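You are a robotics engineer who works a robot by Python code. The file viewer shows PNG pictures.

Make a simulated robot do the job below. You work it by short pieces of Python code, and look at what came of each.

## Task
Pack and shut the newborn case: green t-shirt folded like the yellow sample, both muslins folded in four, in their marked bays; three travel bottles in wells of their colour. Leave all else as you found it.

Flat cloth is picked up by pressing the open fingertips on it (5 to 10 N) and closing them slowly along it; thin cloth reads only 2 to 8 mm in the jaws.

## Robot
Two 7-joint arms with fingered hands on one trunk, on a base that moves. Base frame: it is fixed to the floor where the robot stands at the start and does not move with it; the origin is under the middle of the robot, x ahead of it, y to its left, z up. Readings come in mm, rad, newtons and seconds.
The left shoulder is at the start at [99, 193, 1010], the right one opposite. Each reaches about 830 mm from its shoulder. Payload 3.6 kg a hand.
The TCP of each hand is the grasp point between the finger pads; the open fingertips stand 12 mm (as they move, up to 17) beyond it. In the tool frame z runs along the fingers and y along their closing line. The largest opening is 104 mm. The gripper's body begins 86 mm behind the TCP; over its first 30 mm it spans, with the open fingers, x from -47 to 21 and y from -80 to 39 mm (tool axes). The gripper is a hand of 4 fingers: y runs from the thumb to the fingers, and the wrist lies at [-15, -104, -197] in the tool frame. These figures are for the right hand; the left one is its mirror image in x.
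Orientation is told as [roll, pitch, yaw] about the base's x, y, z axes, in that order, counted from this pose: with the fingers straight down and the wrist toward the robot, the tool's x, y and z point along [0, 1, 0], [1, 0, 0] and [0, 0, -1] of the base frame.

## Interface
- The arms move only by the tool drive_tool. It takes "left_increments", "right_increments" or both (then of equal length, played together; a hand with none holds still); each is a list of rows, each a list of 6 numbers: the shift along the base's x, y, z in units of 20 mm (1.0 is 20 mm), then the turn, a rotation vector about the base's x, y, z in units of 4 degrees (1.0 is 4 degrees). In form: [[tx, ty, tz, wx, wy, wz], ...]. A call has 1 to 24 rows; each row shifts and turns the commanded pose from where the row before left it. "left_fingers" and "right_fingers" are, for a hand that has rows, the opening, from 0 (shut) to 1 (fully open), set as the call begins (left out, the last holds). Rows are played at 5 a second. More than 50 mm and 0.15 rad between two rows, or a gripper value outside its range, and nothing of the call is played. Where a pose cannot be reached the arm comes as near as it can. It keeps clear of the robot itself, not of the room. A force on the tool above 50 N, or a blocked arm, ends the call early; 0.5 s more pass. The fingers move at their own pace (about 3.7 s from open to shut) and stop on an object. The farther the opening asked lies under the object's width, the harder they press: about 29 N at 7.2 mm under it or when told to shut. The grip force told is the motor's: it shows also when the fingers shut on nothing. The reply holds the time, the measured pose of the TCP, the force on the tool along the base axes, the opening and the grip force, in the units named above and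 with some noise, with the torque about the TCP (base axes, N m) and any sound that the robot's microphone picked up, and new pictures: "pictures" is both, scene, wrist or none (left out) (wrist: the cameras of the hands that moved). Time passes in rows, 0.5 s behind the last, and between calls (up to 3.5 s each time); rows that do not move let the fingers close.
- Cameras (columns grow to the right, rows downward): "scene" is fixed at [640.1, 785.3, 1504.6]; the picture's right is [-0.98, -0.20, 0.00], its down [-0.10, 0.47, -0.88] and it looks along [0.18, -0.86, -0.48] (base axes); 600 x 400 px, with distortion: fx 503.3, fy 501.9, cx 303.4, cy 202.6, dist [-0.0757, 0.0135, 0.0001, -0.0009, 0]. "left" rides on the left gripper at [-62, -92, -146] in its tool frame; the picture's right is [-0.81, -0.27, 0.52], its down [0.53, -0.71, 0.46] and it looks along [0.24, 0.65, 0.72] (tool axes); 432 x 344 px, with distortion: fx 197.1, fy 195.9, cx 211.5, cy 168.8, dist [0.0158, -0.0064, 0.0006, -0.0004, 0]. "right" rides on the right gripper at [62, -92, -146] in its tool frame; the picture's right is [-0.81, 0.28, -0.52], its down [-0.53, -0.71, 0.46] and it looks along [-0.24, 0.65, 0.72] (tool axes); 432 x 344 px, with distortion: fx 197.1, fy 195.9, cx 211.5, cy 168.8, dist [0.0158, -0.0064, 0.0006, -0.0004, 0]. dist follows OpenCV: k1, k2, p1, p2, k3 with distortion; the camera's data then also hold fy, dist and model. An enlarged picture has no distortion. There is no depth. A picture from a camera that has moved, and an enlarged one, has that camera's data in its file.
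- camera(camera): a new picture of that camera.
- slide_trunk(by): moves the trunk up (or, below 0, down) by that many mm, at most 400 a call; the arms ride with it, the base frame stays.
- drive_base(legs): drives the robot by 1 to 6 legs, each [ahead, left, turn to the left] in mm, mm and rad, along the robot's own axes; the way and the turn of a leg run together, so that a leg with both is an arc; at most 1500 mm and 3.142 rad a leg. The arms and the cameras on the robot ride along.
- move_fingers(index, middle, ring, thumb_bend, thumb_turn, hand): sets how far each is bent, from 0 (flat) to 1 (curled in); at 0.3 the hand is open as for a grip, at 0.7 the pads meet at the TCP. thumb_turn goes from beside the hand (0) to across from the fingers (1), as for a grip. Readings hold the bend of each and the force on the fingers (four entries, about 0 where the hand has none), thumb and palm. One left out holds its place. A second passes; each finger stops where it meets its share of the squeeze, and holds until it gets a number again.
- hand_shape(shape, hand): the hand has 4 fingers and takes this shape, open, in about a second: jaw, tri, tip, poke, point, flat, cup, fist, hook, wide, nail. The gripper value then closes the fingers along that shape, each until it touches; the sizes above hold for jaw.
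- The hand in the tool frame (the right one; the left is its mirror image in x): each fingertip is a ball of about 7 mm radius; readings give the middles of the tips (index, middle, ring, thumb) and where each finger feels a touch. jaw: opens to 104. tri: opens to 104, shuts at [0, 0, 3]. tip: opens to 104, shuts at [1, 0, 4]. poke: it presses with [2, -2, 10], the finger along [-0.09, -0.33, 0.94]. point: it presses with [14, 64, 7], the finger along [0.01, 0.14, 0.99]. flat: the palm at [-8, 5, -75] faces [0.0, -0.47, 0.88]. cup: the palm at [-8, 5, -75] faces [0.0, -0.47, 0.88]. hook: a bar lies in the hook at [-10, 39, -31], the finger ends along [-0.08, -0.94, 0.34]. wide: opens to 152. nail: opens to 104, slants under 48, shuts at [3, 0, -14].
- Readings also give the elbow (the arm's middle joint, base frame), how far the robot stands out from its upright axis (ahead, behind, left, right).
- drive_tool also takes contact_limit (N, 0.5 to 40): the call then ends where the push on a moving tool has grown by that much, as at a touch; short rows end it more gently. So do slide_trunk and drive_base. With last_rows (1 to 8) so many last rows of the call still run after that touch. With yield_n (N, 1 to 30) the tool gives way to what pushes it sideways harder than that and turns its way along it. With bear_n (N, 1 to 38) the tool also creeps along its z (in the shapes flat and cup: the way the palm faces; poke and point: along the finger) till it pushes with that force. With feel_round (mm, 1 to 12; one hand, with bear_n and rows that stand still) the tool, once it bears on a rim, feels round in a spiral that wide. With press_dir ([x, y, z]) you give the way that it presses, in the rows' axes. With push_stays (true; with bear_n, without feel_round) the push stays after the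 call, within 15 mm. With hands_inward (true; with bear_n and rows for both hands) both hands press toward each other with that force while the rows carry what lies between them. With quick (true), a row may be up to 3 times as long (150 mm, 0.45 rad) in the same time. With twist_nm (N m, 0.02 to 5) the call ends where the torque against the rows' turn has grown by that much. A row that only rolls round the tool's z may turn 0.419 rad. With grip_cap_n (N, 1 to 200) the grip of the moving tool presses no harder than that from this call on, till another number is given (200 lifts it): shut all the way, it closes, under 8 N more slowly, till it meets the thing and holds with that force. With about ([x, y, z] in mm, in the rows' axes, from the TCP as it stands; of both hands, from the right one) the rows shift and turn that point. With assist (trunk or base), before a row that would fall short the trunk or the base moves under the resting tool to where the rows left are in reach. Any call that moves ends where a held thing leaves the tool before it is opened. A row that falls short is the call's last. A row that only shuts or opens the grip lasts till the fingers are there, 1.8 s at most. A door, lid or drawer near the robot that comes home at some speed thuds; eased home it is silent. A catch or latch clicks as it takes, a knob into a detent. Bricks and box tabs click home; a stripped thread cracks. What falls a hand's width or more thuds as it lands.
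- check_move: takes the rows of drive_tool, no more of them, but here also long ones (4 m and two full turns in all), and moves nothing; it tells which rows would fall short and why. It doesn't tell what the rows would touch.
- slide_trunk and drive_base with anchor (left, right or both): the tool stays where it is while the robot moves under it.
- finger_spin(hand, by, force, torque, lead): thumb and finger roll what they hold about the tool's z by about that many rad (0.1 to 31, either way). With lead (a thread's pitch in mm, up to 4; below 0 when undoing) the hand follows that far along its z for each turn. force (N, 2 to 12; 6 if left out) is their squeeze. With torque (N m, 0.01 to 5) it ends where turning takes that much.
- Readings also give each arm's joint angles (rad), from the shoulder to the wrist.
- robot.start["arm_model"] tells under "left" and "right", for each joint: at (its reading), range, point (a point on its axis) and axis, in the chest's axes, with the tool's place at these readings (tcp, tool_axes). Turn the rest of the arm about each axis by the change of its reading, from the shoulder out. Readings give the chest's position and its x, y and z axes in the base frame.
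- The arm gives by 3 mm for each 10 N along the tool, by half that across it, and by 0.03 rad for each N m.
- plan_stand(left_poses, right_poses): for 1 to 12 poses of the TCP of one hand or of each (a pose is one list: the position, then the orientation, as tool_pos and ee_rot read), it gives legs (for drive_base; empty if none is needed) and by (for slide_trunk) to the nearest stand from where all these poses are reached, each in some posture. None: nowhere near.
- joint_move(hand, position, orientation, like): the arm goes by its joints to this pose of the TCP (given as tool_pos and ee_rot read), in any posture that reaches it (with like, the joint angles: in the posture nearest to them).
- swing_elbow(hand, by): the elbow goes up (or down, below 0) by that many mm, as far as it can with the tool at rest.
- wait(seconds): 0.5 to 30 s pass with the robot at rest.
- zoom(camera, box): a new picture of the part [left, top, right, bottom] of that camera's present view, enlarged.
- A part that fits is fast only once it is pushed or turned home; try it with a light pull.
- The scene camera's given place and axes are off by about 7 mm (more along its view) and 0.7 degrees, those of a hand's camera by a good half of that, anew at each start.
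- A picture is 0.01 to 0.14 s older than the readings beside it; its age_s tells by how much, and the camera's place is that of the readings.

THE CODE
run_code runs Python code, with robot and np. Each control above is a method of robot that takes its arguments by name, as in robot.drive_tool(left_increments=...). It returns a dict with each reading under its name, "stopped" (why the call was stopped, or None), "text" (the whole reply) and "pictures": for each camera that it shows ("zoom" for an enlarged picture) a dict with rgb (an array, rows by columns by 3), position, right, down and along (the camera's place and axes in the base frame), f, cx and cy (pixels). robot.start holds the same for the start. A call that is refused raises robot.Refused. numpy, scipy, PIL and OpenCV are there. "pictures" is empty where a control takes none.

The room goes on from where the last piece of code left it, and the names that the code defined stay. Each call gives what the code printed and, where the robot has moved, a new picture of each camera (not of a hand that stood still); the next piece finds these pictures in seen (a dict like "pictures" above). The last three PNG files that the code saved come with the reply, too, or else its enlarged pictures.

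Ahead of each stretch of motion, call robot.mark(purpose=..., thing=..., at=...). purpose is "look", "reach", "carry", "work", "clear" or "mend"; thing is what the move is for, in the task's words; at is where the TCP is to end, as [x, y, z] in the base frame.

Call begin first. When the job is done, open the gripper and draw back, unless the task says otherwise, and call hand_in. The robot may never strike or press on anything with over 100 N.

Request:
begin()

```text
The code runs in /workdir/runs/start0.
t: 0.0
left_tool_pos: [523.4, 253.6, 1087.0]
left_ee_rot: [0.0, 0.002, -0.002]
left_ft_force: [0.0, 0.0, 0.0]
left_moment: [0.0, 0.0, 0.0]
left_opening: 103.7
left_grasp_force: 0.2
left_shape: jaw
left_bend: [0.3, 0.3, 0.3, 0.3, 0.97]
left_finger forces: [0.0, 0.1, 0.0, 0.0, 0.0, 0.0]
left_fingertips: [[-6.2, 58.3, 3.7], [11.6, 58.8, 5.2], [27.5, 60.0, 0.0], [-0.1, -58.7, 2.6]]
left_joint angles: [2.656, 0.986, -1.203, 1.756, 1.491, -1.778, 0.74]
left_elbow: [271.0, 438.0, 1102.0]
right_tool_pos: [527.8, -248.6, 1074.9]
right_ee_rot: [0.002, -0.002, 0.0]
right_ft_force: [0.0, 0.0, 0.0]
right_moment: [0.0, 0.0, 0.0]
right_opening: 103.7
right_grasp_force: 0.0
right_shape: jaw
right_bend: [0.3, 0.3, 0.3, 0.3, 0.97]
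right_finger forces: [0.0, 0.0, 0.1, 0.0, 0.0, 0.0]
right_fingertips: [[5.4, 58.0, 3.3], [-10.9, 59.6, 4.3], [-27.5, 58.9, -0.3], [0.2, -59.4, 1.6]]
right_joint angles: [2.649, 0.993, -1.234, 1.784, -1.658, 1.74, -2.379]
right_elbow: [271.0, -439.0, 1099.0]
trunk travel left (down, up): [-238.0, 298.0]
robot x, y, heading: [-0.2, -0.7, -0.001]
stands out: [600.0, 290.0, 510.0, 510.0]
chest position: [82.9, -0.0, 1022.4]
chest axes: [[0.7945, 0.0, -0.6073], [0.0, 1.0, 0.0], [0.6073, 0.0, 0.7945]]
at 0 s; pictures: scene, right, left
```

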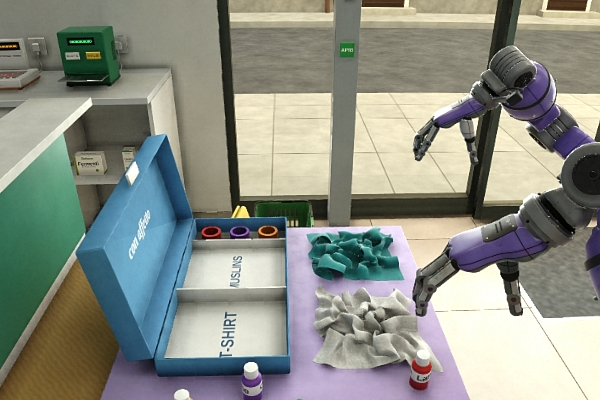

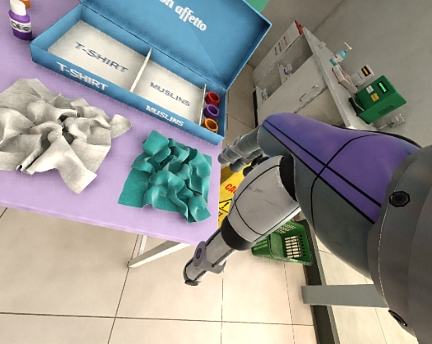

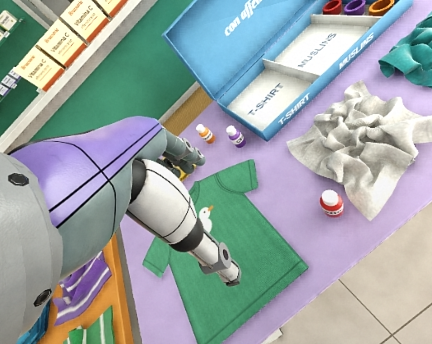

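```python
import numpy as np, cv2
from PIL import Image
print(robot.start.keys())
for k,v in robot.start['pictures'].items():
    print(k,{a:b for a,b in v.items() if a!='rgb'})
print(robot.start['arm_model'])
for c in ['scene','left','right']:
    im=robot.start['pictures'][c]['rgb']
    Image.fromarray(im).resize((im.shape[1]*3,im.shape[0]*3),Image.LANCZOS).save(c+'0.png')
```

```text
dict_keys(['stopped', 'text', 't', 'left_tool_pos', 'left_ee_rot', 'left_ft_force', 'left_moment', 'left_opening', 'left_grasp_force', 'left_shape', 'left_bend', 'left_finger forces', 'left_fingertips', 'left_joint angles', 'left_elbow', 'right_tool_pos', 'right_ee_rot', 'right_ft_force', 'right_moment', 'right_opening', 'right_grasp_force', 'right_shape', 'right_bend', 'right_finger forces', 'right_fingertips', 'right_joint angles', 'right_elbow', 'trunk travel left (down, up)', 'robot x, y, heading', 'stands out', 'chest position', 'chest axes', 'pictures', 'arm_model'])
scene {'position': array([ 640.1,  785.3, 1504.6]), 'right': array([-0.9795, -0.2015,  0.    ]), 'down': array([-0.0967,  0.4702, -0.8772]), 'along': array([ 0.1768, -0.8592, -0.4801]), 'f': 503.3, 'cx': 303.4, 'cy': 202.6, 'fy': 501.9, 'dist': array([-0.0757,  0.0135,  0.0001, -0.0009,  0.    ]), 'model': 'radial', 'age_s': 0.114}
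right {'position': array([ 435.1, -186.4, 1221.4]), 'right': array([ 0.275 , -0.811 ,  0.5164]), 'down': array([-0.7124, -0.5326, -0.4571]), 'along': array([ 0.6457, -0.2422, -0.7241]), 'f': 197.1, 'cx': 211.5, 'cy': 168.8, 'fy': 195.9, 'dist': array([ 0.0158, -0.0064,  0.0006, -0.0004,  0.    ]), 'model': 'radial', 'age_s': 0.017}
left {'position': array([ 431.6,  191.8, 1233.7]), 'right': array([-0.2765, -0.8105, -0.5164]), 'down': array([-0.714 ,  0.533 , -0.4542]), 'along': array([ 0.6432,  0.2431, -0.7261]), 'f': 197.1, 'cx': 211.5, 'cy': 168.8, 'fy': 195.9, 'dist': array([ 0.0158, -0.0064,  0.0006, -0.0004,  0.    ]), 'model': 'radial', 'age_s': 0.021}
{'left': {'at': [2.65691, 0.98611, -1.20288, 1.75632, 1.49086, -1.77797, 0.74019], 'range': [[-1.15192, 2.96706], [-0.40143, 2.56563], [-2.56563, 2.56563], [0.03491, 2.51327], [-2.86234, 2.86234], [-2.00713, 2.00713], [-3.00197, 3.00197]], 'point': [[20.0, 124.6, 0.0], [20.0, 192.6, 0.0], [44.1, 270.7, 45.7], [101.5, 437.8, 177.3], [108.8, 398.1, 265.2], [108.0, 268.8, 412.3], [161.0, 268.8, 397.5]], 'axis': [[0.0, -1.0, 0.0], [-0.8849, 0.0, 0.4659], [-0.2571, -0.8339, -0.4884], [0.9654, -0.1985, -0.1694], [0.0039, 0.6599, -0.7513], [-0.1829, -0.7382, -0.6493], [-0.9629, 0.0012, 0.2699]], 'slides': [False, False, False, False, False, False, False], 'tcp': [310.7, 253.6, 318.9], 'tool_axes': [[0.0013, 1.0, -0.0001], [0.795, -0.0009, 0.6066], [0.6066, -0.0008, -0.795]]}, 'right': {'at': [2.64889, 0.99397, -1.2343, 1.78373, -1.65789, 1.74044, -2.37906], 'range': [[-1.15192, 2.96706], [-0.40143, 2.56563], [-2.56563, 2.56563], [0.03491, 2.51327], [-2.86234, 2.86234], [-2.00713, 2.00713], [-3.00197, 3.00197]], 'point': [[20.0, -124.6, 0.0], [20.0, -192.6, 0.0], [44.1, -271.1, 45.0], [102.9, -439.1, 174.8], [113.3, -397.1,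 261.3], [118.5, -263.9, 404.7], [171.5, -263.8, 390.0]], 'axis': [[0.0, -1.0, 0.0], [0.8811, 0.0, -0.473], [0.258, -0.8382, 0.4806], [-0.9626, -0.1801, 0.2026], [0.0269, 0.6803, 0.7324], [-0.1849, 0.7235, -0.6652], [0.9637, 0.001, -0.2668]], 'slides': [False, False, False, False, False, False, False], 'tcp': [321.5, -248.7, 311.9], 'tool_axes': [[-0.0008, 1.0, 0.0008], [0.7931, 0.0002, 0.6091], [0.6091, 0.0011, -0.7931]]}}
at 0 s; pictures: scene0.png, left0.png, right0.png
```

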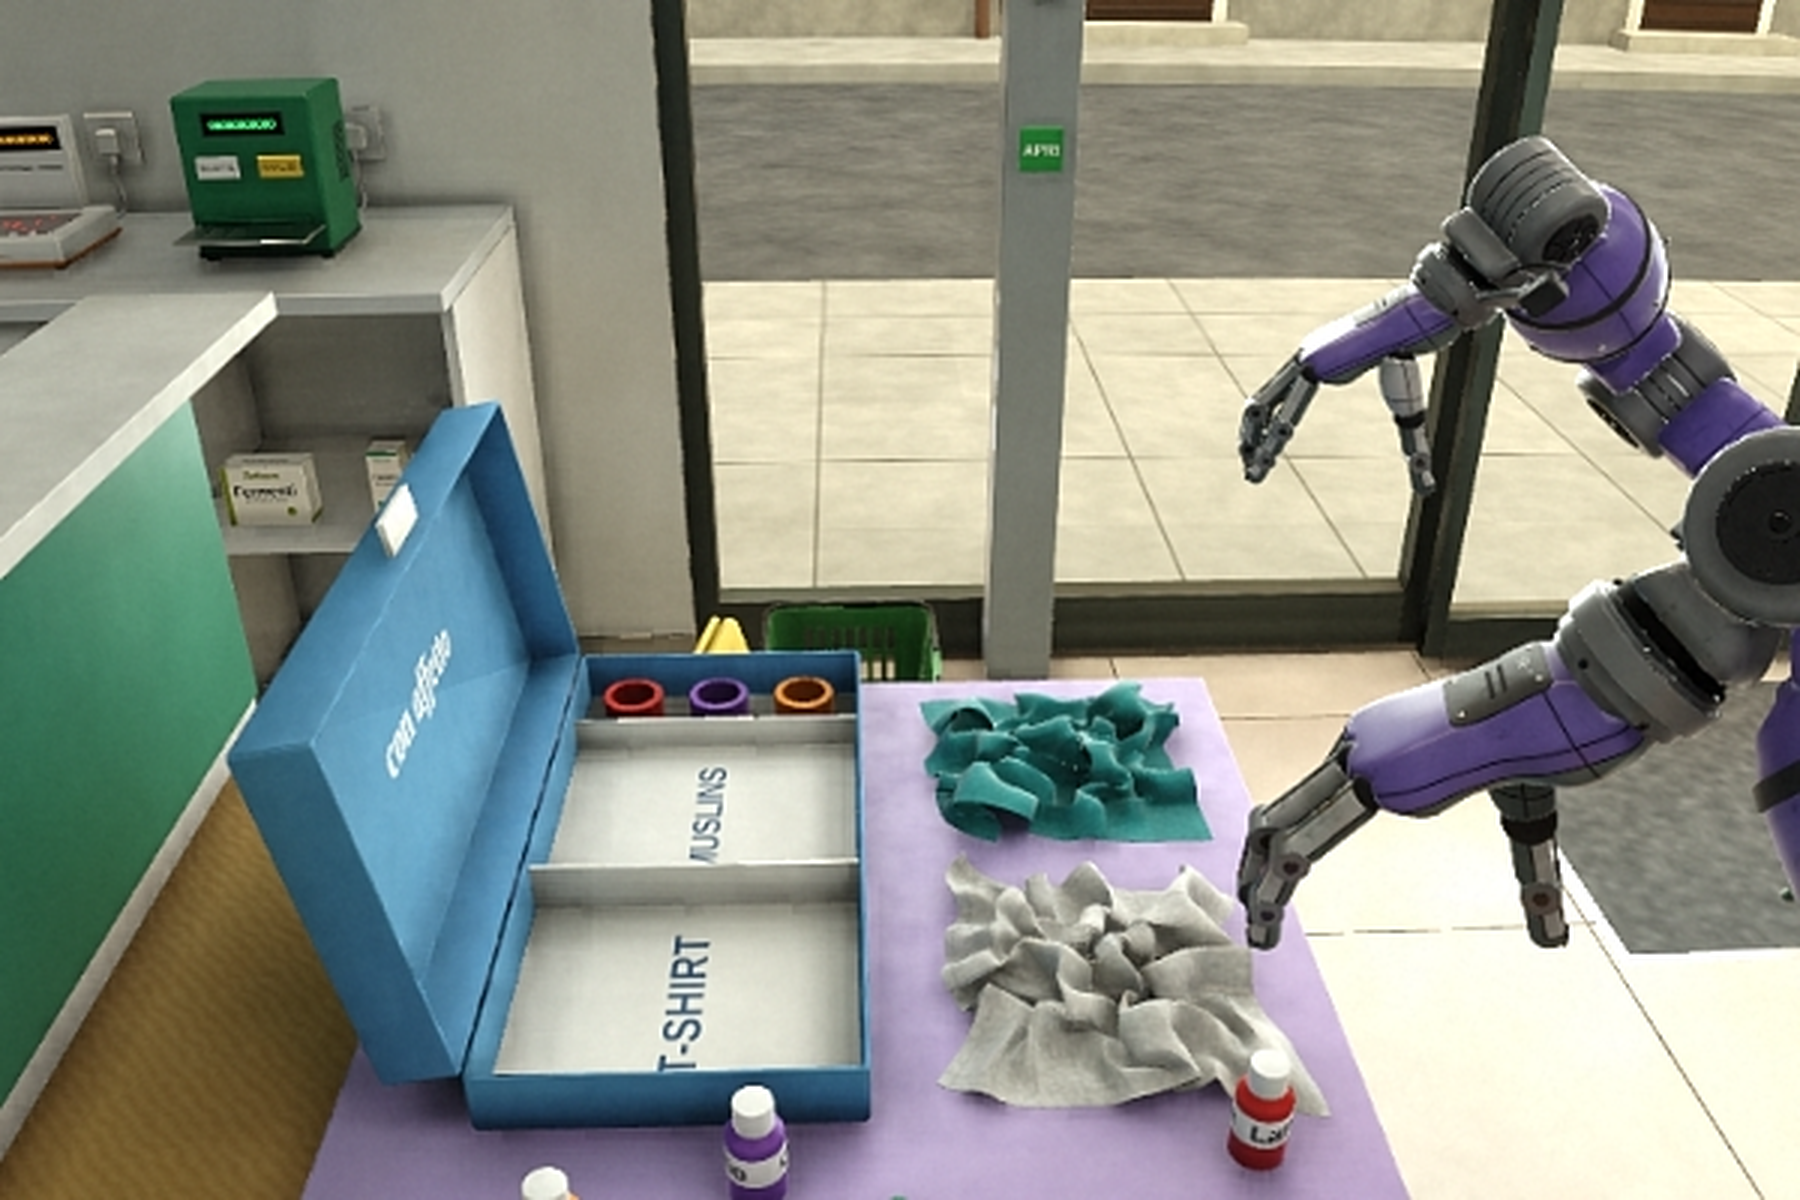

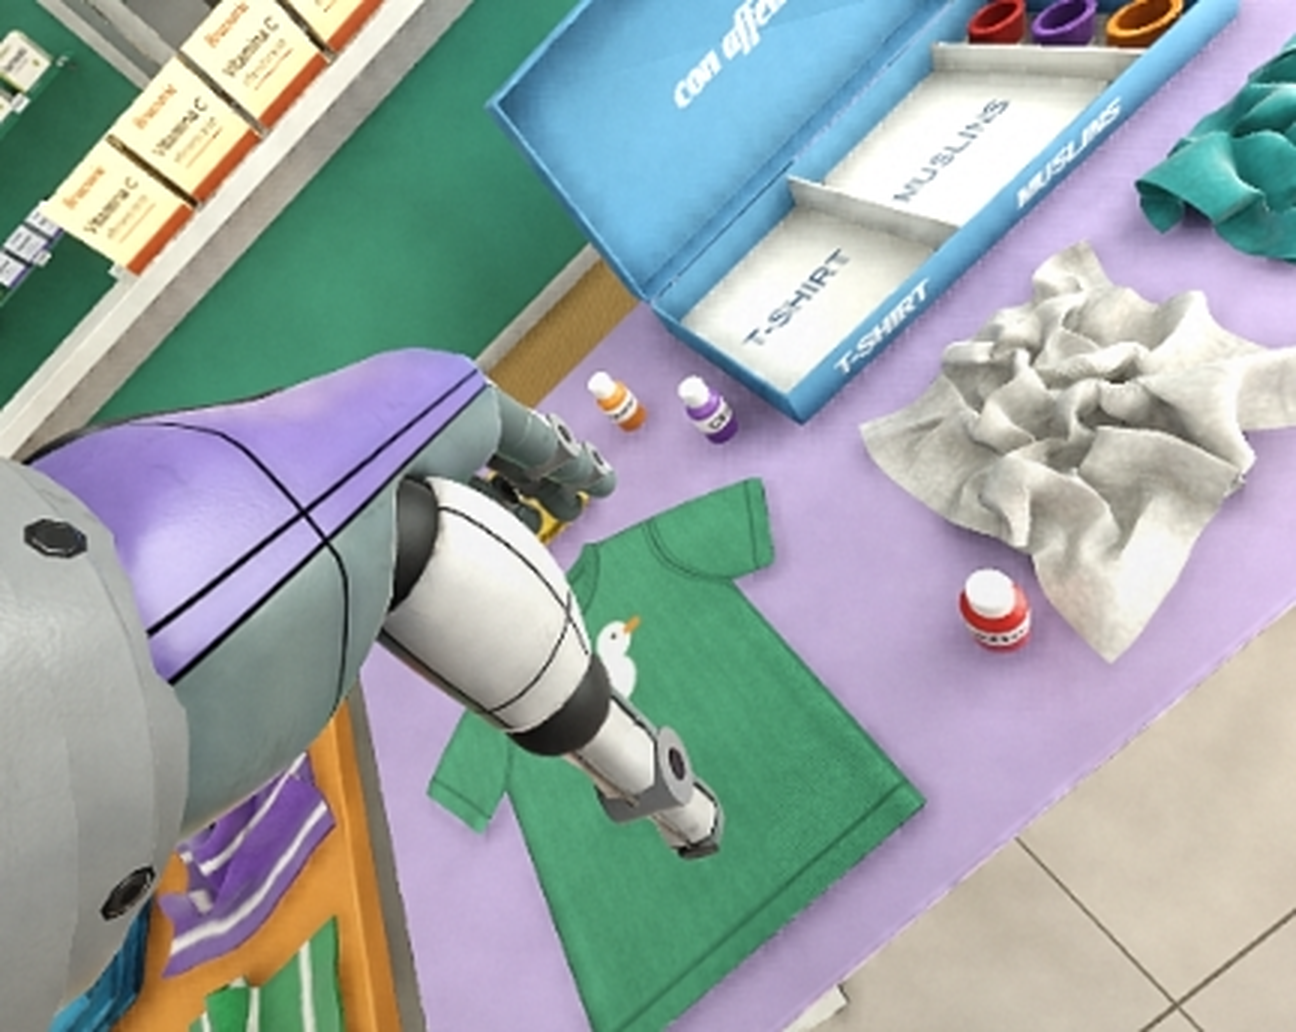

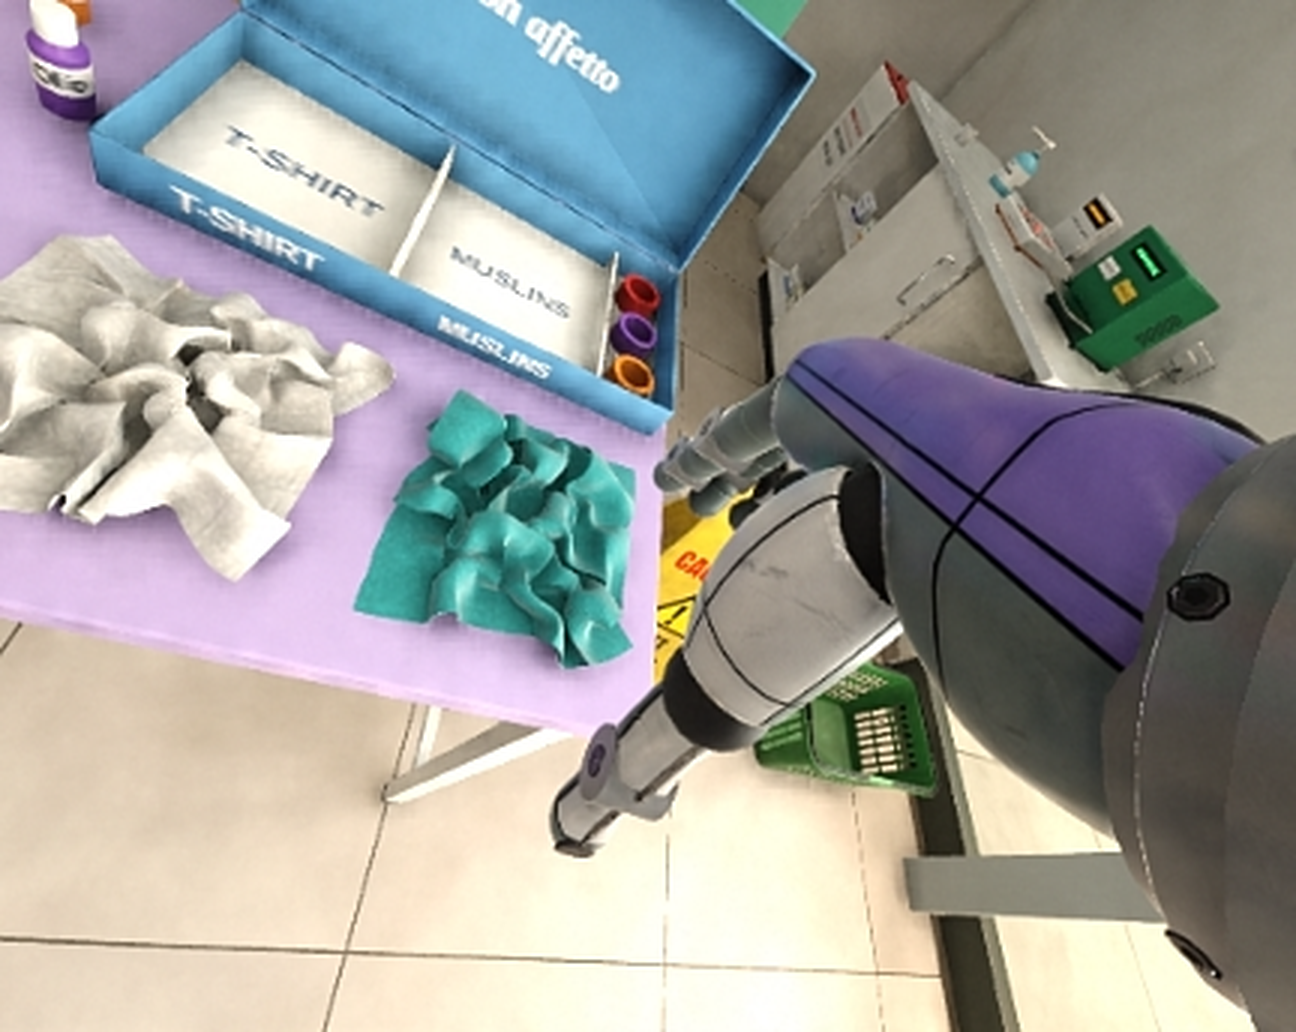

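```python
from scipy.spatial.transform import Rotation as Rot
def Kd(p):
    K=np.array([[p['f'],0,p['cx']],[0,p.get('fy',p['f']),p['cy']],[0,0,1.]])
    d=np.array(p.get('dist',np.zeros(5)),float) if p.get('dist') is not None else np.zeros(5)
    return K,d
def camR(p):
    M=np.array([p['right'],p['down'],p['along']],float)
    U,_,Vt=np.linalg.svd(M); return U@Vt
def ray(p,uv):
    K,d=Kd(p)
    n=cv2.undistortPoints(np.array([[uv]],float),K,d)[0,0]
    v=camR(p).T@np.array([n[0],n[1],1]); return np.array(p['position'],float),v/np.linalg.norm(v)
def onz(p,uv,z):
    o,v=ray(p,uv); return o+v*(z-o[2])/v[2]
def proj(p,P):
    K,d=Kd(p); P=np.asarray(P,float).reshape(-1,3)
    c=(P-np.array(p['position']))@camR(p).T
    x=c[:,0]/c[:,2]; y=c[:,1]/c[:,2]; r2=x*x+y*y
    k=1+d[0]*r2+d[1]*r2**2+d[4]*r2**3
    xd=x*k+2*d[2]*x*y+d[3]*(r2+2*x*x); yd=y*k+d[2]*(r2+2*y*y)+2*d[3]*x*y
    uv=np.stack([K[0,0]*xd+K[0,2],K[1,1]*yd+K[1,2]],1)
    uv[(c[:,2]<=1)|(r2>3.2)]=-1e4
    return uv
def tri(*obs):
    A=np.zeros((3,3));b=np.zeros(3);rs=[]
    for p,uv in obs:
        o,v=ray(p,uv); M=np.eye(3)-np.outer(v,v); A+=M;b+=M@o; rs.append((o,M))
    X=np.linalg.solve(A,b); return X.round(1),[round(float(np.linalg.norm(M@(X-o))),1) for o,M in rs]
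def top(p,z,xr=(380,1100),yr=(-450,750),s=1.0,grid=50,name=None):
    # top view: up = +x, left = +y
    xs=np.arange(xr[1],xr[0],-1/s); ys=np.arange(yr[1],yr[0],-1/s)
    X,Y=np.meshgrid(xs,ys,indexing='ij')
    uv=proj(p,np.stack([X.ravel(),Y.ravel(),np.full(X.size,z)],1)).astype(np.float32)
    im=cv2.remap(np.ascontiguousarray(p['rgb']),uv[:,0].reshape(X.shape),uv[:,1].reshape(X.shape),cv2.INTER_CUBIC)
    if grid:
        ov=im.copy()
        for x in range(int(np.ceil(xr[0]/grid))*grid,int(xr[1]),grid):
            r=int(round((xr[1]-x)*s)); cv2.line(ov,(0,r),(im.shape[1],r),(255,255,0),1)
        for y in range(int(np.ceil(yr[0]/grid))*grid,int(yr[1]),grid):
            c=int(round((yr[1]-y)*s)); cv2.line(ov,(c,0),(c,im.shape[0]),(255,255,0),1)
        im=cv2.addWeighted(ov,.3,im,.7,0)
        for x in range(int(np.ceil(xr[0]/grid))*grid,int(xr[1]),grid):
            r=int(round((xr[1]-x)*s)); cv2.putText(im,str(x),(2,r-2),0,.4,(255,0,0),1)
        for y in range(int(np.ceil(yr[0]/grid))*grid,int(yr[1]),grid):
            c=int(round((yr[1]-y)*s)); cv2.putText(im,str(y),(c+2,12),0,.4,(255,0,0),1)
    if name: Image.fromarray(im).save(name)
    return im
S0,L0,R0=[robot.start['pictures'][c] for c in ['scene','left','right']]
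def t3(u,v): return ((u+.5)/3-.5,(v+.5)/3-.5)
print('case near-left bottom',tri((S0,t3(870,1120)),(L0,t3(802,422)),(R0,t3(98,185))))
print('case near-left top',tri((S0,t3(870,1066)),(L0,t3(793,405)),(R0,t3(90,128))))
print('case near-right top',tri((S0,t3(860,651)),(R0,t3(672,413))))
print('case far-left top',tri((S0,t3(465,1072)),(L0,t3(652,302)),(R0,t3(243,8))))
print('case far-right top',tri((S0,t3(582,655)),(R0,t3(682,272))))
print('white corner',tri((S0,t3(1329,1115)),(L0,t3(1112,661))))
print('white corner2',tri((S0,t3(938,1083)),(L0,t3(861,425))))
print('teal corner',tri((S0,t3(1212,840)),(R0,t3(355,609))))
print('red cap',tri((S0,t3(1270,1060)),(L0,t3(988,588))))
print('purple cap',tri((S0,t3(753,1098)),(L0,t3(691,386))))
print('orange cap',tri((S0,t3(546,1180)),(L0,t3(599,381))))
print('well red',tri((S0,t3(634,692)),(L0,t3(997,14)),(R0,t3(640,292))))
print('well purple',tri((S0,t3(719,691)),(L0,t3(1065,14)),(R0,t3(636,329))))
print('well orange',tri((S0,t3(804,690)),(L0,t3(1147,14)),(R0,t3(632,373))))
print('lid left',tri((S0,t3(314,748)),(L0,t3(497,104))))
print('lid right',tri((S0,t3(499,403)),(R0,t3(814,72))))
```

```text
case near-left bottom (array([791. , 160.5, 800.2]), [2.9, 2.3, 3.9])
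case near-left top (array([788.3, 160.3, 842.6]), [5.8, 8.1, 4.0])
case near-right top (array([ 911.1, -313.2,  843.3]), [0.8, 0.8])
case far-left top (array([1020.7,  217.3,  848.3]), [2.1, 3.2, 2.5])
case far-right top (array([1144.7, -255.3,  846.9]), [1.2, 1.2])
white corner (array([517.5,  96.5, 792.1]), [2.8, 2.8])
white corner2 (array([759.1, 119.3, 795.1]), [1.6, 1.6])
teal corner (array([ 598.2, -167. ,  794.5]), [2.6, 2.6])
red cap (array([562.3, 134.9, 868. ]), [3.3, 3.3])
purple cap (array([844.1, 221.4, 869.1]), [2.2, 2.2])
orange cap (array([932.5, 299.9, 869.6]), [2.9, 2.9])
well red (array([1084.6, -227.4,  830.2]), [3.4, 3.2, 4.5])
well purple (array([1014.5, -244. ,  830.7]), [3.3, 3.9, 3.7])
well orange (array([ 944.9, -262.4,  829.8]), [3.5, 4.5, 3.4])
lid left (array([1065. ,  227.5, 1077.3]), [0.4, 0.4])
lid right (array([1183. , -241.7, 1081.2]), [1.5, 1.5])
at 0 s; pictures: none, as the robot has not moved
```

```python
ZT=795
top(L0,ZT,xr=(300,1250),yr=(-450,900),name='a.png')
top(S0,ZT,xr=(300,1250),yr=(-450,900),name='b.png')
z=robot.zoom(camera='left',box=[140,130,230,200])
Image.fromarray(z['pictures']['zoom']['rgb']).save('c.png')
print({a:b for a,b in z['pictures']['zoom'].items() if a!='rgb'}, z['pictures']['zoom']['rgb'].shape)
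```

```text
{'position': array([ 431.6,  191.8, 1233.7]), 'right': array([-0.2765, -0.8105, -0.5164]), 'down': array([-0.714 ,  0.533 , -0.4542]), 'along': array([ 0.6432,  0.2431, -0.7261]), 'f': 948.2, 'cx': 342.8, 'cy': 189.8, 'age_s': 0.021} (343, 432, 3)
at 0 s; pictures: a.png, b.png, c.png
```

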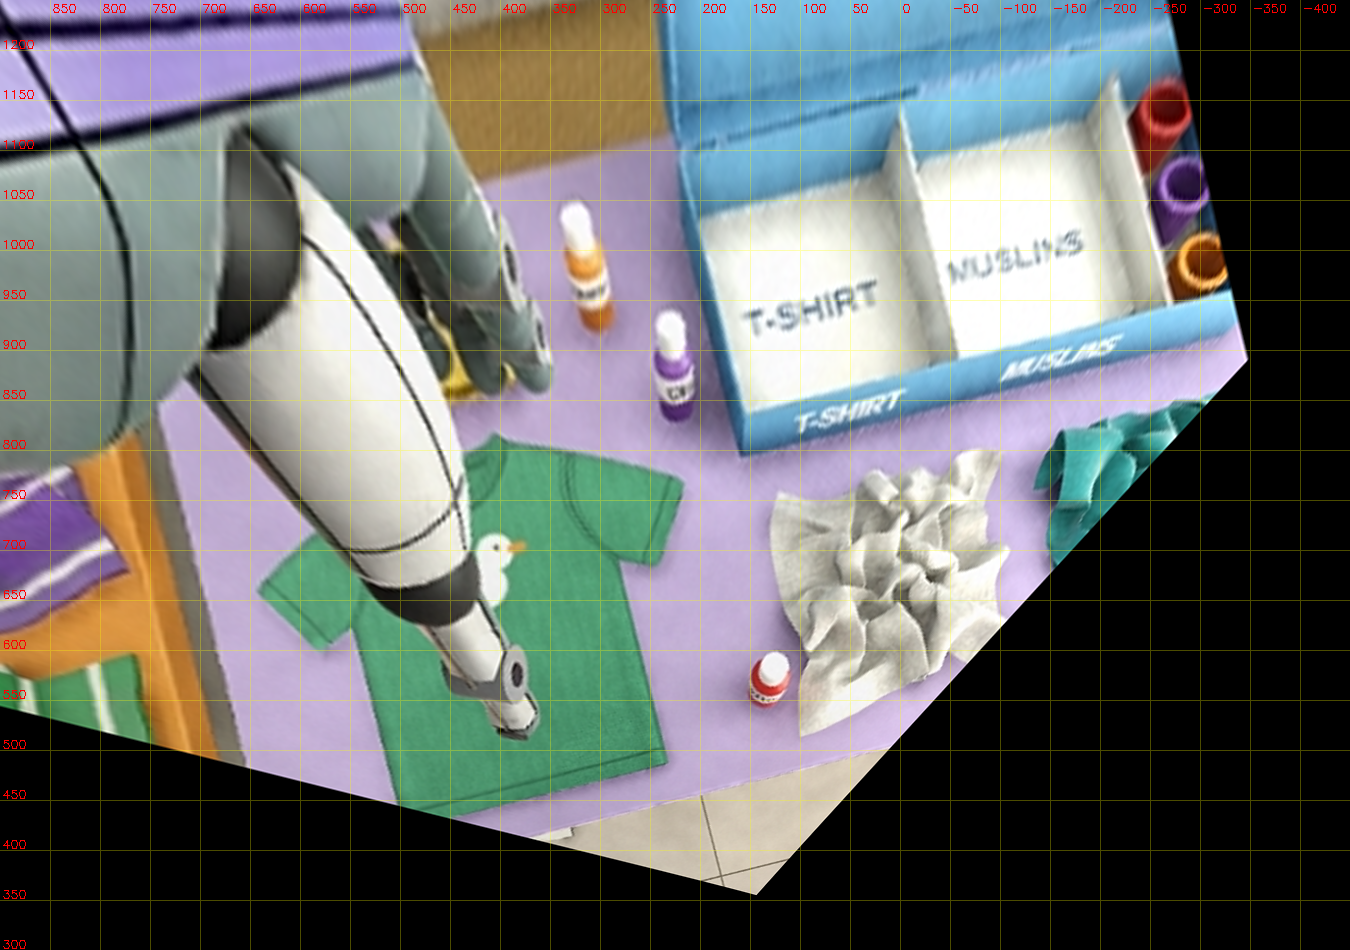

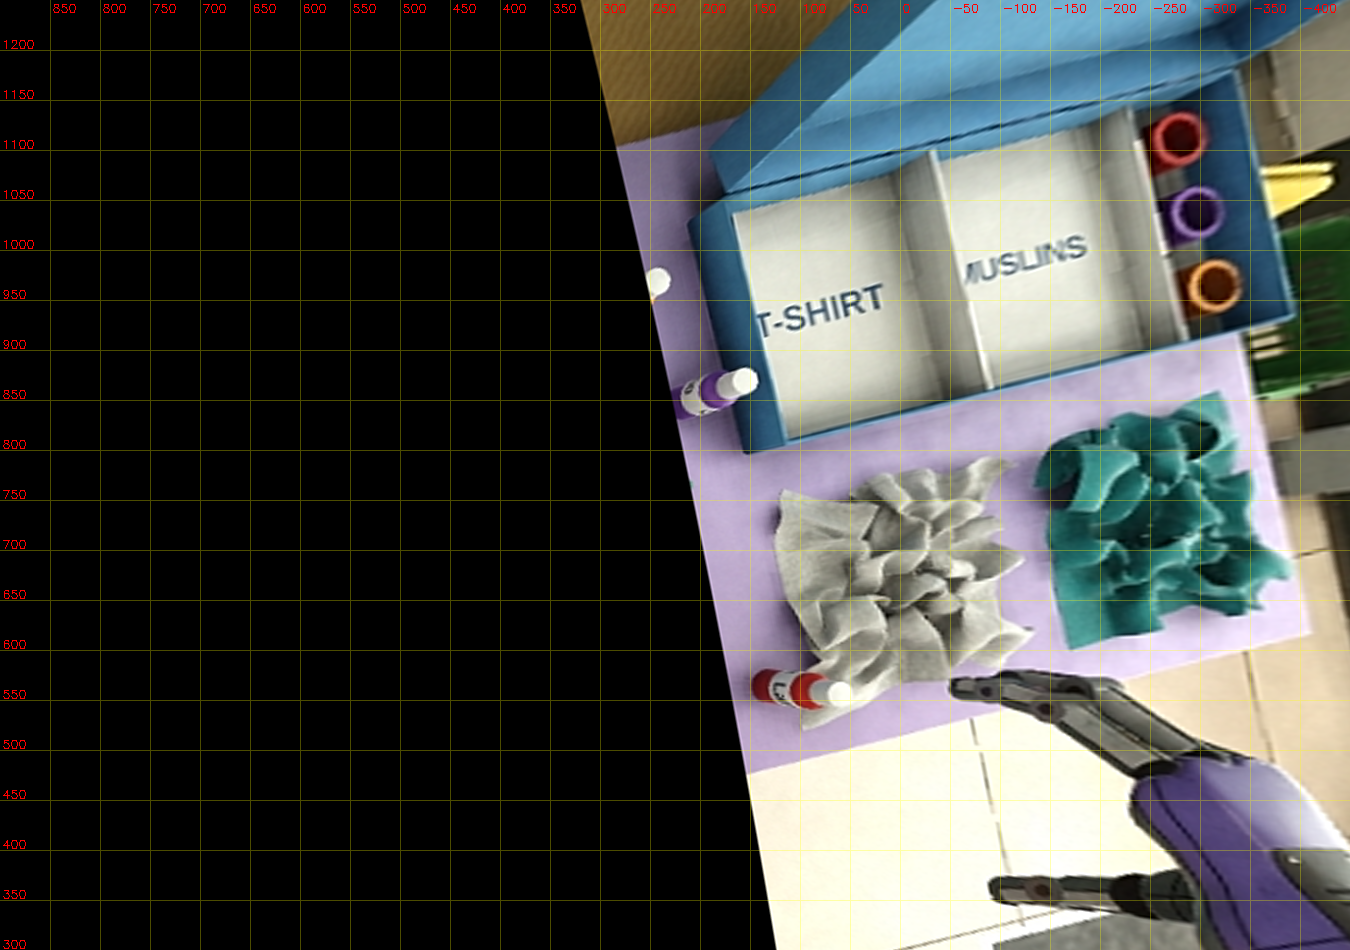

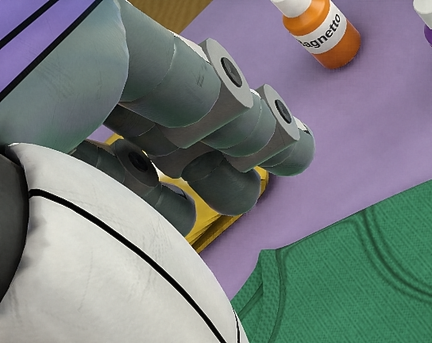

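```python
TH=np.radians(14.3)
RT=np.array([[np.cos(TH),-np.sin(TH),0],[np.sin(TH),np.cos(TH),0],[0,0,1]])
def W(p): return np.asarray(p,float)@RT.T      # table -> base
def T(p): return np.asarray(p,float)@RT        # base -> table
def shot(cam): return robot.camera(camera=cam)['pictures'][cam]
def zm(cam,box): return robot.zoom(camera=cam,box=[int(b) for b in box])['pictures']['zoom']
def gridit(im,ur,vr,s,grid):
    ov=im.copy()
    us=range(int(np.ceil(ur[0]/grid))*grid,int(ur[1])+1,grid); vs=range(int(np.ceil(vr[0]/grid))*grid,int(vr[1])+1,grid)
    for u in us:
        r=int(round((ur[1]-u)*s)); cv2.line(ov,(0,r),(im.shape[1],r),(255,255,0),1)
    for v in vs:
        c=int(round((vr[1]-v)*s)); cv2.line(ov,(c,0),(c,im.shape[0]),(255,255,0),1)
    im=cv2.addWeighted(ov,.3,im,.7,0)
    for u in us: cv2.putText(im,str(u),(2,int(round((ur[1]-u)*s))-2),0,.45,(255,0,0),1)
    for v in vs: cv2.putText(im,str(v),(int(round((vr[1]-v)*s))+2,14),0,.45,(255,0,0),1)
    return im
class Mos:
    def __init__(s,cam,box=None,k=3.0,pts=None):
        s.cam=cam; s.base=shot(cam); h,w=s.base['rgb'].shape[:2]
        if pts is not None:
            uv=proj(s.base,pts); uv=uv[uv[:,0]>-5000]
            box=[uv[:,0].min()-3,uv[:,1].min()-3,uv[:,0].max()+3,uv[:,1].max()+3] if len(uv) else [0,0,w,h]
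        if box is None: box=[0,0,w,h]
        box=[max(0,box[0]),max(0,box[1]),min(w,box[2]),min(h,box[3])]; s.box=box
        tw,th=w/k,h/k; s.tiles=[]
        if box[2]<=box[0] or box[3]<=box[1]: return
        nx=max(1,int(np.ceil((box[2]-box[0]-tw)/(tw*.9)))+1); ny=max(1,int(np.ceil((box[3]-box[1]-th)/(th*.9)))+1)
        for x in np.linspace(box[0],max(box[0],box[2]-tw),nx):
            for y in np.linspace(box[1],max(box[1],box[3]-th),ny):
                x0=min(x,w-tw); y0=min(y,h-th)
                s.tiles.append(zm(cam,[x0,y0,x0+tw,y0+th]))
    def sample(s,P,shape):
        out=None
        for p in [s.base]+s.tiles:
            uv=proj(p,P).astype(np.float32); h,w=p['rgb'].shape[:2]
            m=((uv[:,0]>=1)&(uv[:,0]<w-2)&(uv[:,1]>=1)&(uv[:,1]<h-2)).reshape(shape)
            im=cv2.remap(np.ascontiguousarray(p['rgb']),uv[:,0].reshape(shape),uv[:,1].reshape(shape),cv2.INTER_LINEAR)
            if out is None: out=im
            else: out[m]=im[m]
        return out
    def top(s,z,ur,vr,sc=2.0,grid=50,name=None):
        U,V=np.meshgrid(np.arange(ur[1],ur[0],-1/sc),np.arange(vr[1],vr[0],-1/sc),indexing='ij')
        im=s.sample(W(np.stack([U.ravel(),V.ravel(),np.full(U.size,z)],1)),U.shape)
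        if grid: im=gridit(im,ur,vr,sc,grid)
        if name: Image.fromarray(im).save(name)
        return im
    def view(s,c,half=150,n=1000,name=None):
        # virtual pinhole looking at table-frame point c, upright
        o=np.array(s.base['position'],float); a=W(c)-o; d=np.linalg.norm(a); a/=d
        r=np.cross(a,[0,0,1.]); r/=np.linalg.norm(r); dn=np.cross(a,r); f=n/2/half*d
        p=dict(position=o,right=r,down=dn,along=a,f=f,cx=n/2,cy=n*.375)
        Y,X=np.mgrid[0:int(n*.75),0:n]
        P=o+d*(a+((X.ravel()-p['cx'])/f)[:,None]*r+((Y.ravel()-p['cy'])/f)[:,None]*dn)
        p['rgb']=s.sample(P,X.shape)
        if name: Image.fromarray(p['rgb']).save(name)
        return p
def reg(ur,vr,z=795,z2=None):
    U,V=np.meshgrid(np.linspace(*ur,12),np.linspace(*vr,12)); P=np.stack([U.ravel(),V.ravel(),np.full(U.size,z)],1)
    if z2: P=np.vstack([P,P+[0,0,z2-z]])
    return W(P)
import time
t0=time.time()
MS0=Mos('scene',pts=reg((490,1140),(-560,100),795,880),k=4); print(len(MS0.tiles),time.time()-t0)
ML0=Mos('left',pts=reg((490,1140),(-560,520)),k=4); print(len(ML0.tiles),time.time()-t0)
MR0=Mos('right',pts=reg((490,1140),(-560,100)),k=4); print(len(MR0.tiles),time.time()-t0)
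MS0.top(ZT,(470,850),(-580,60),2.5,name='a.png')
ML0.top(ZT,(470,1150),(-320,540),1.8,name='b.png')
MR0.top(ZT,(470,850),(-580,60),2.5,name='c.png')
```

```text
12 4.454393148422241
20 9.640708208084106
12 12.74684190750122
at 0 s; pictures: a.png, b.png, c.png
```

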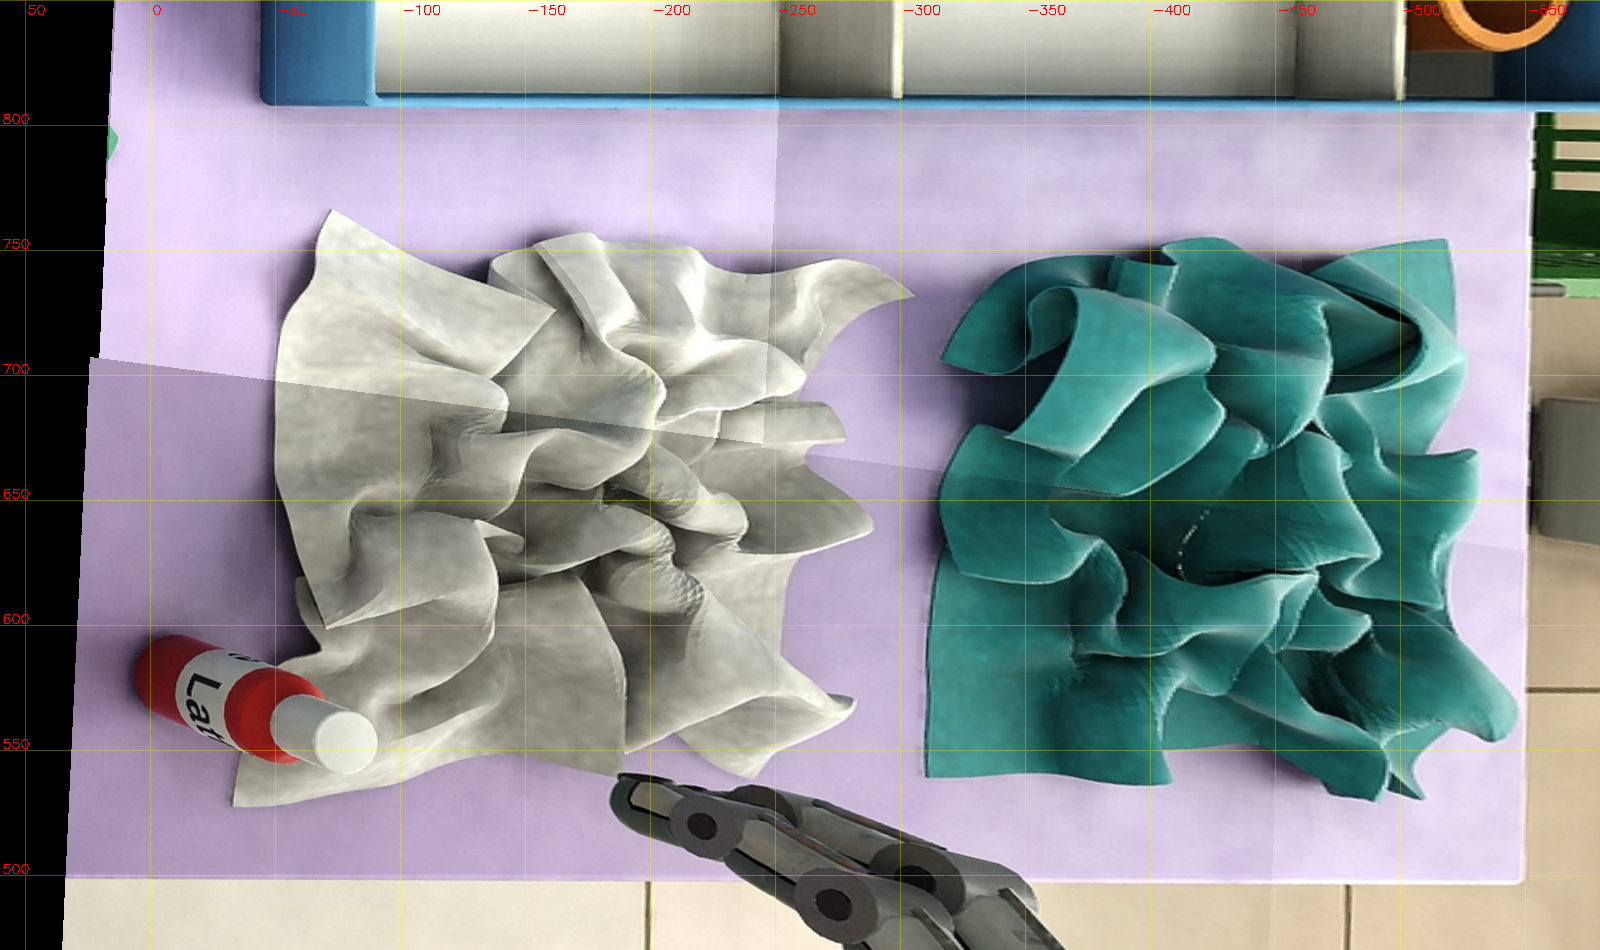

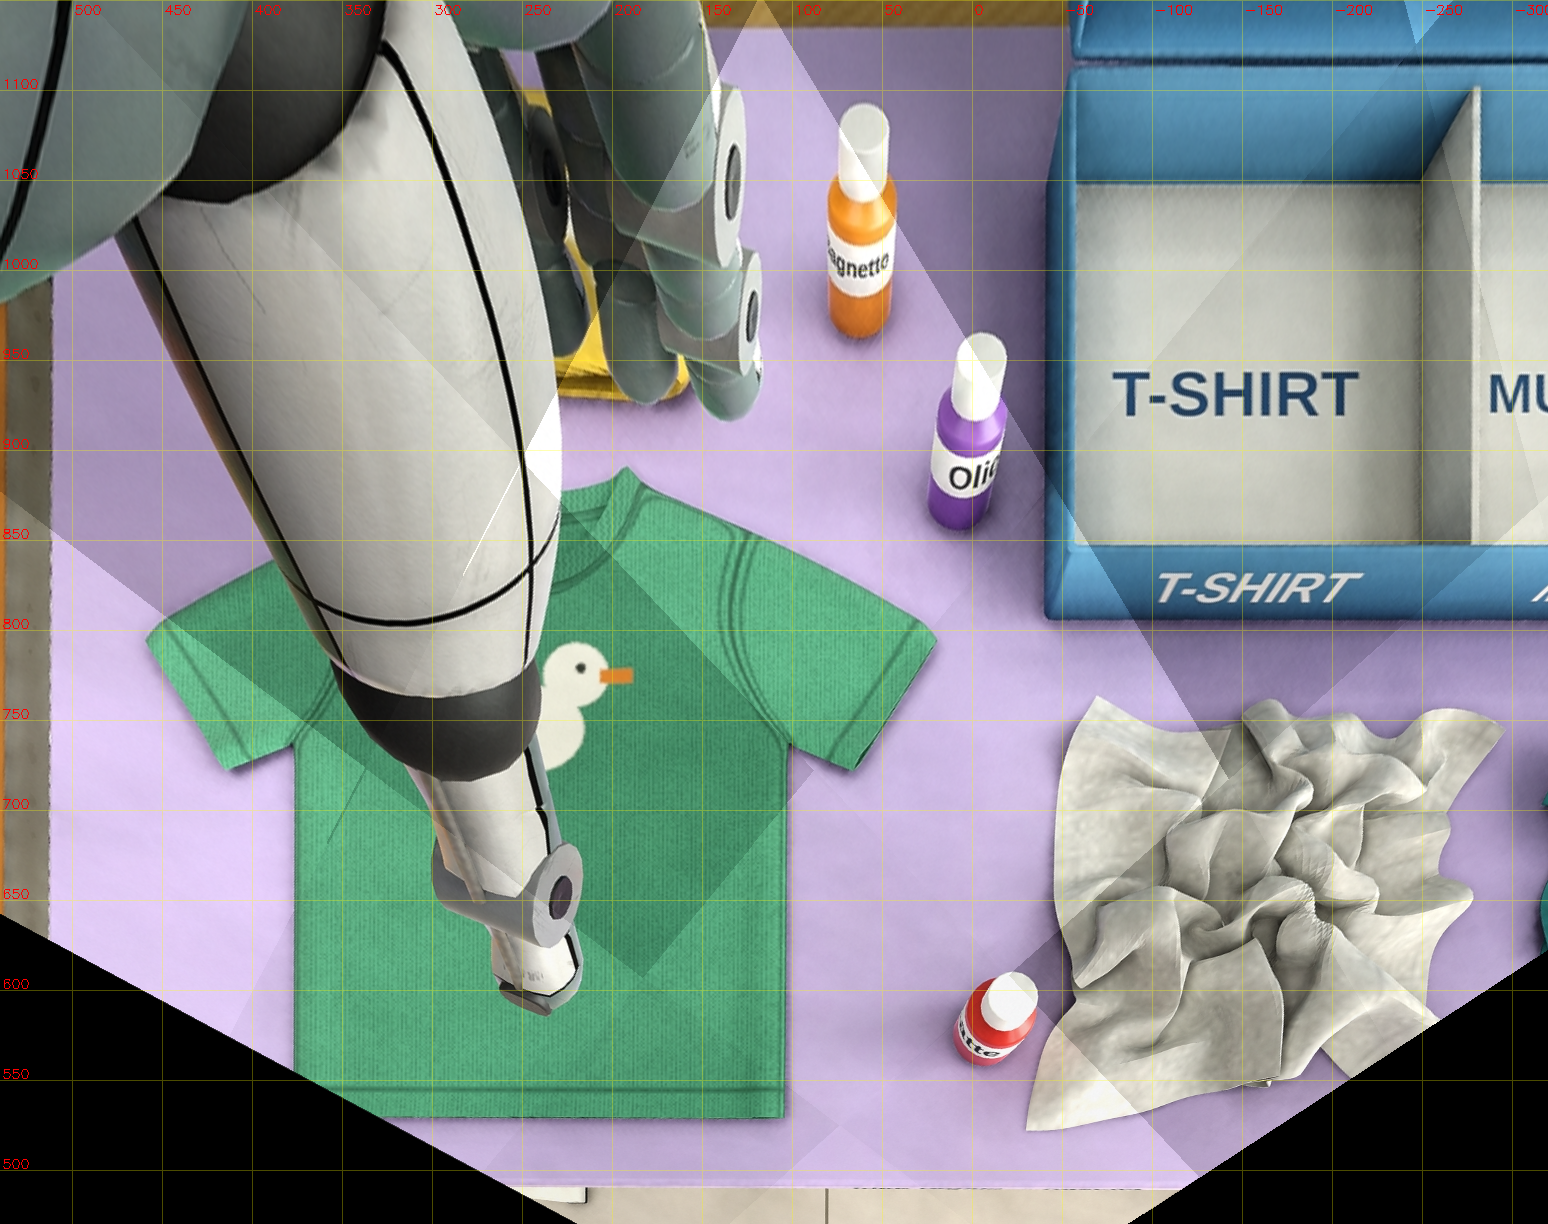

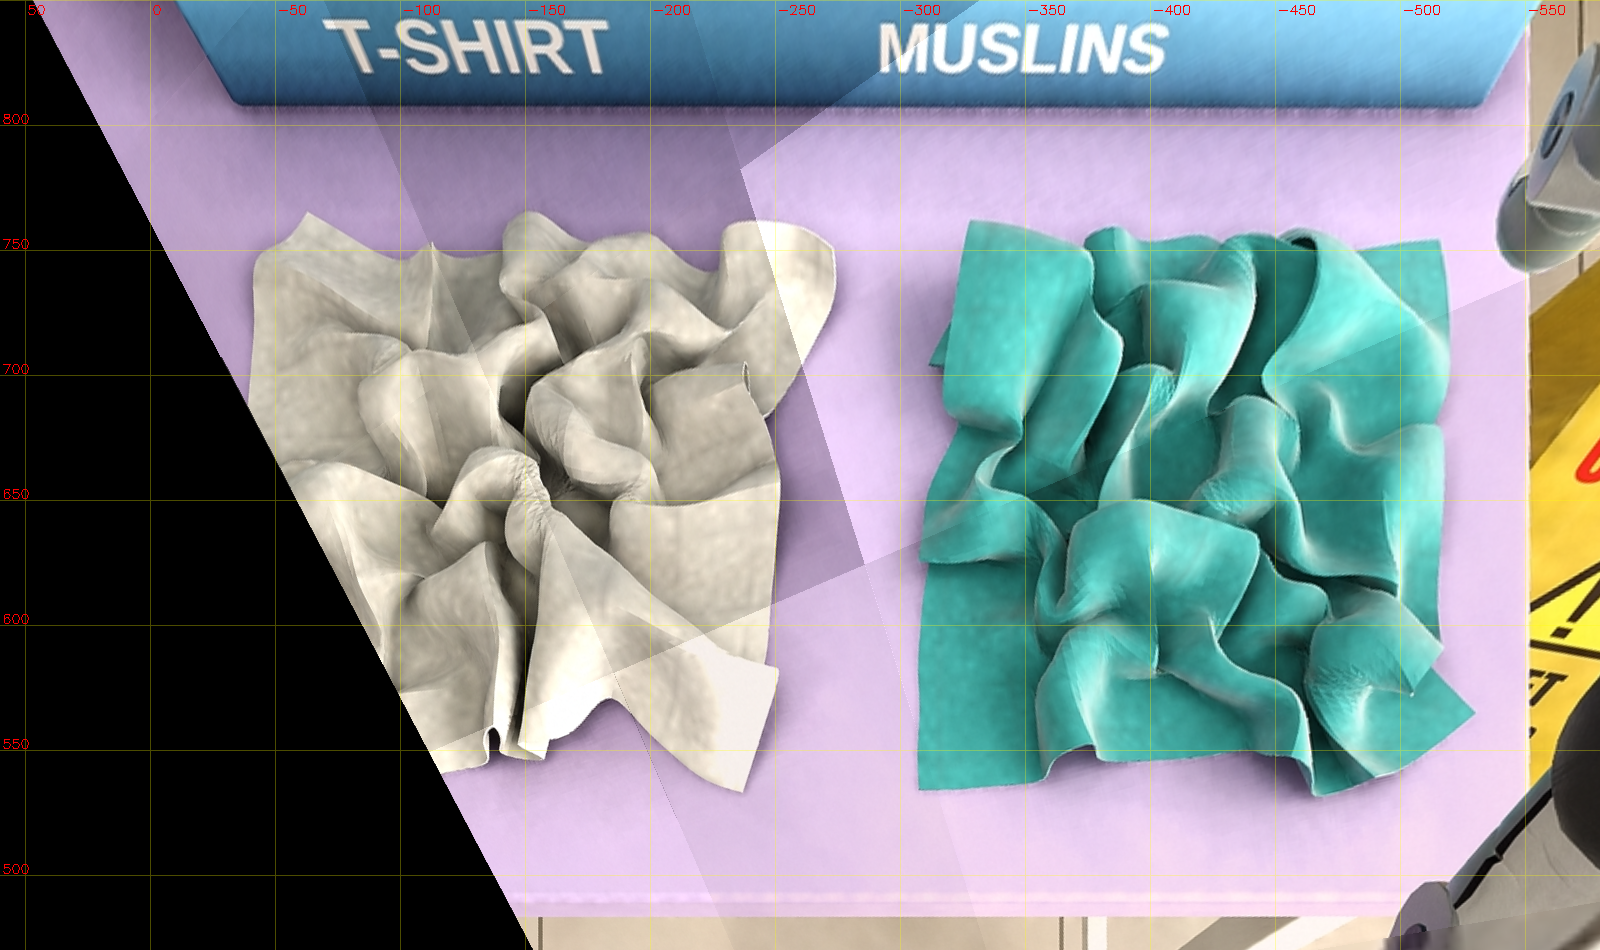

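```python
print('left foot',T(onz(L0,t3(845,990),20)),T(onz(L0,t3(846,1008),0)))
print('right foot',T(onz(R0,t3(388,797),10)),T(onz(R0,t3(430,706),10)))
print('basket',T(onz(R0,t3(760,757),200)),T(onz(R0,t3(930,790),200)))
vS=MS0.view([922,-488,825],130,1000,'a.png')
vR=MR0.view([922,-488,825],130,1000,'b.png')
zs=zm('scene',[150,330,460,400]);
vL=ML0.view([920,30,830],110,1000,'c.png')
```

```text
left foot [525.72328885 448.16515887  20.        ] [509.22999296 468.85045298   0.        ]
right foot [ 517.47577057 -502.39938007   10.        ] [ 681.11973063 -532.46197526   10.        ]
basket [  668.53811903 -1193.54275346   200.        ] [  682.15787537 -1744.7390557    200.        ]
at 0 s; pictures: a.png, b.png, c.png
```

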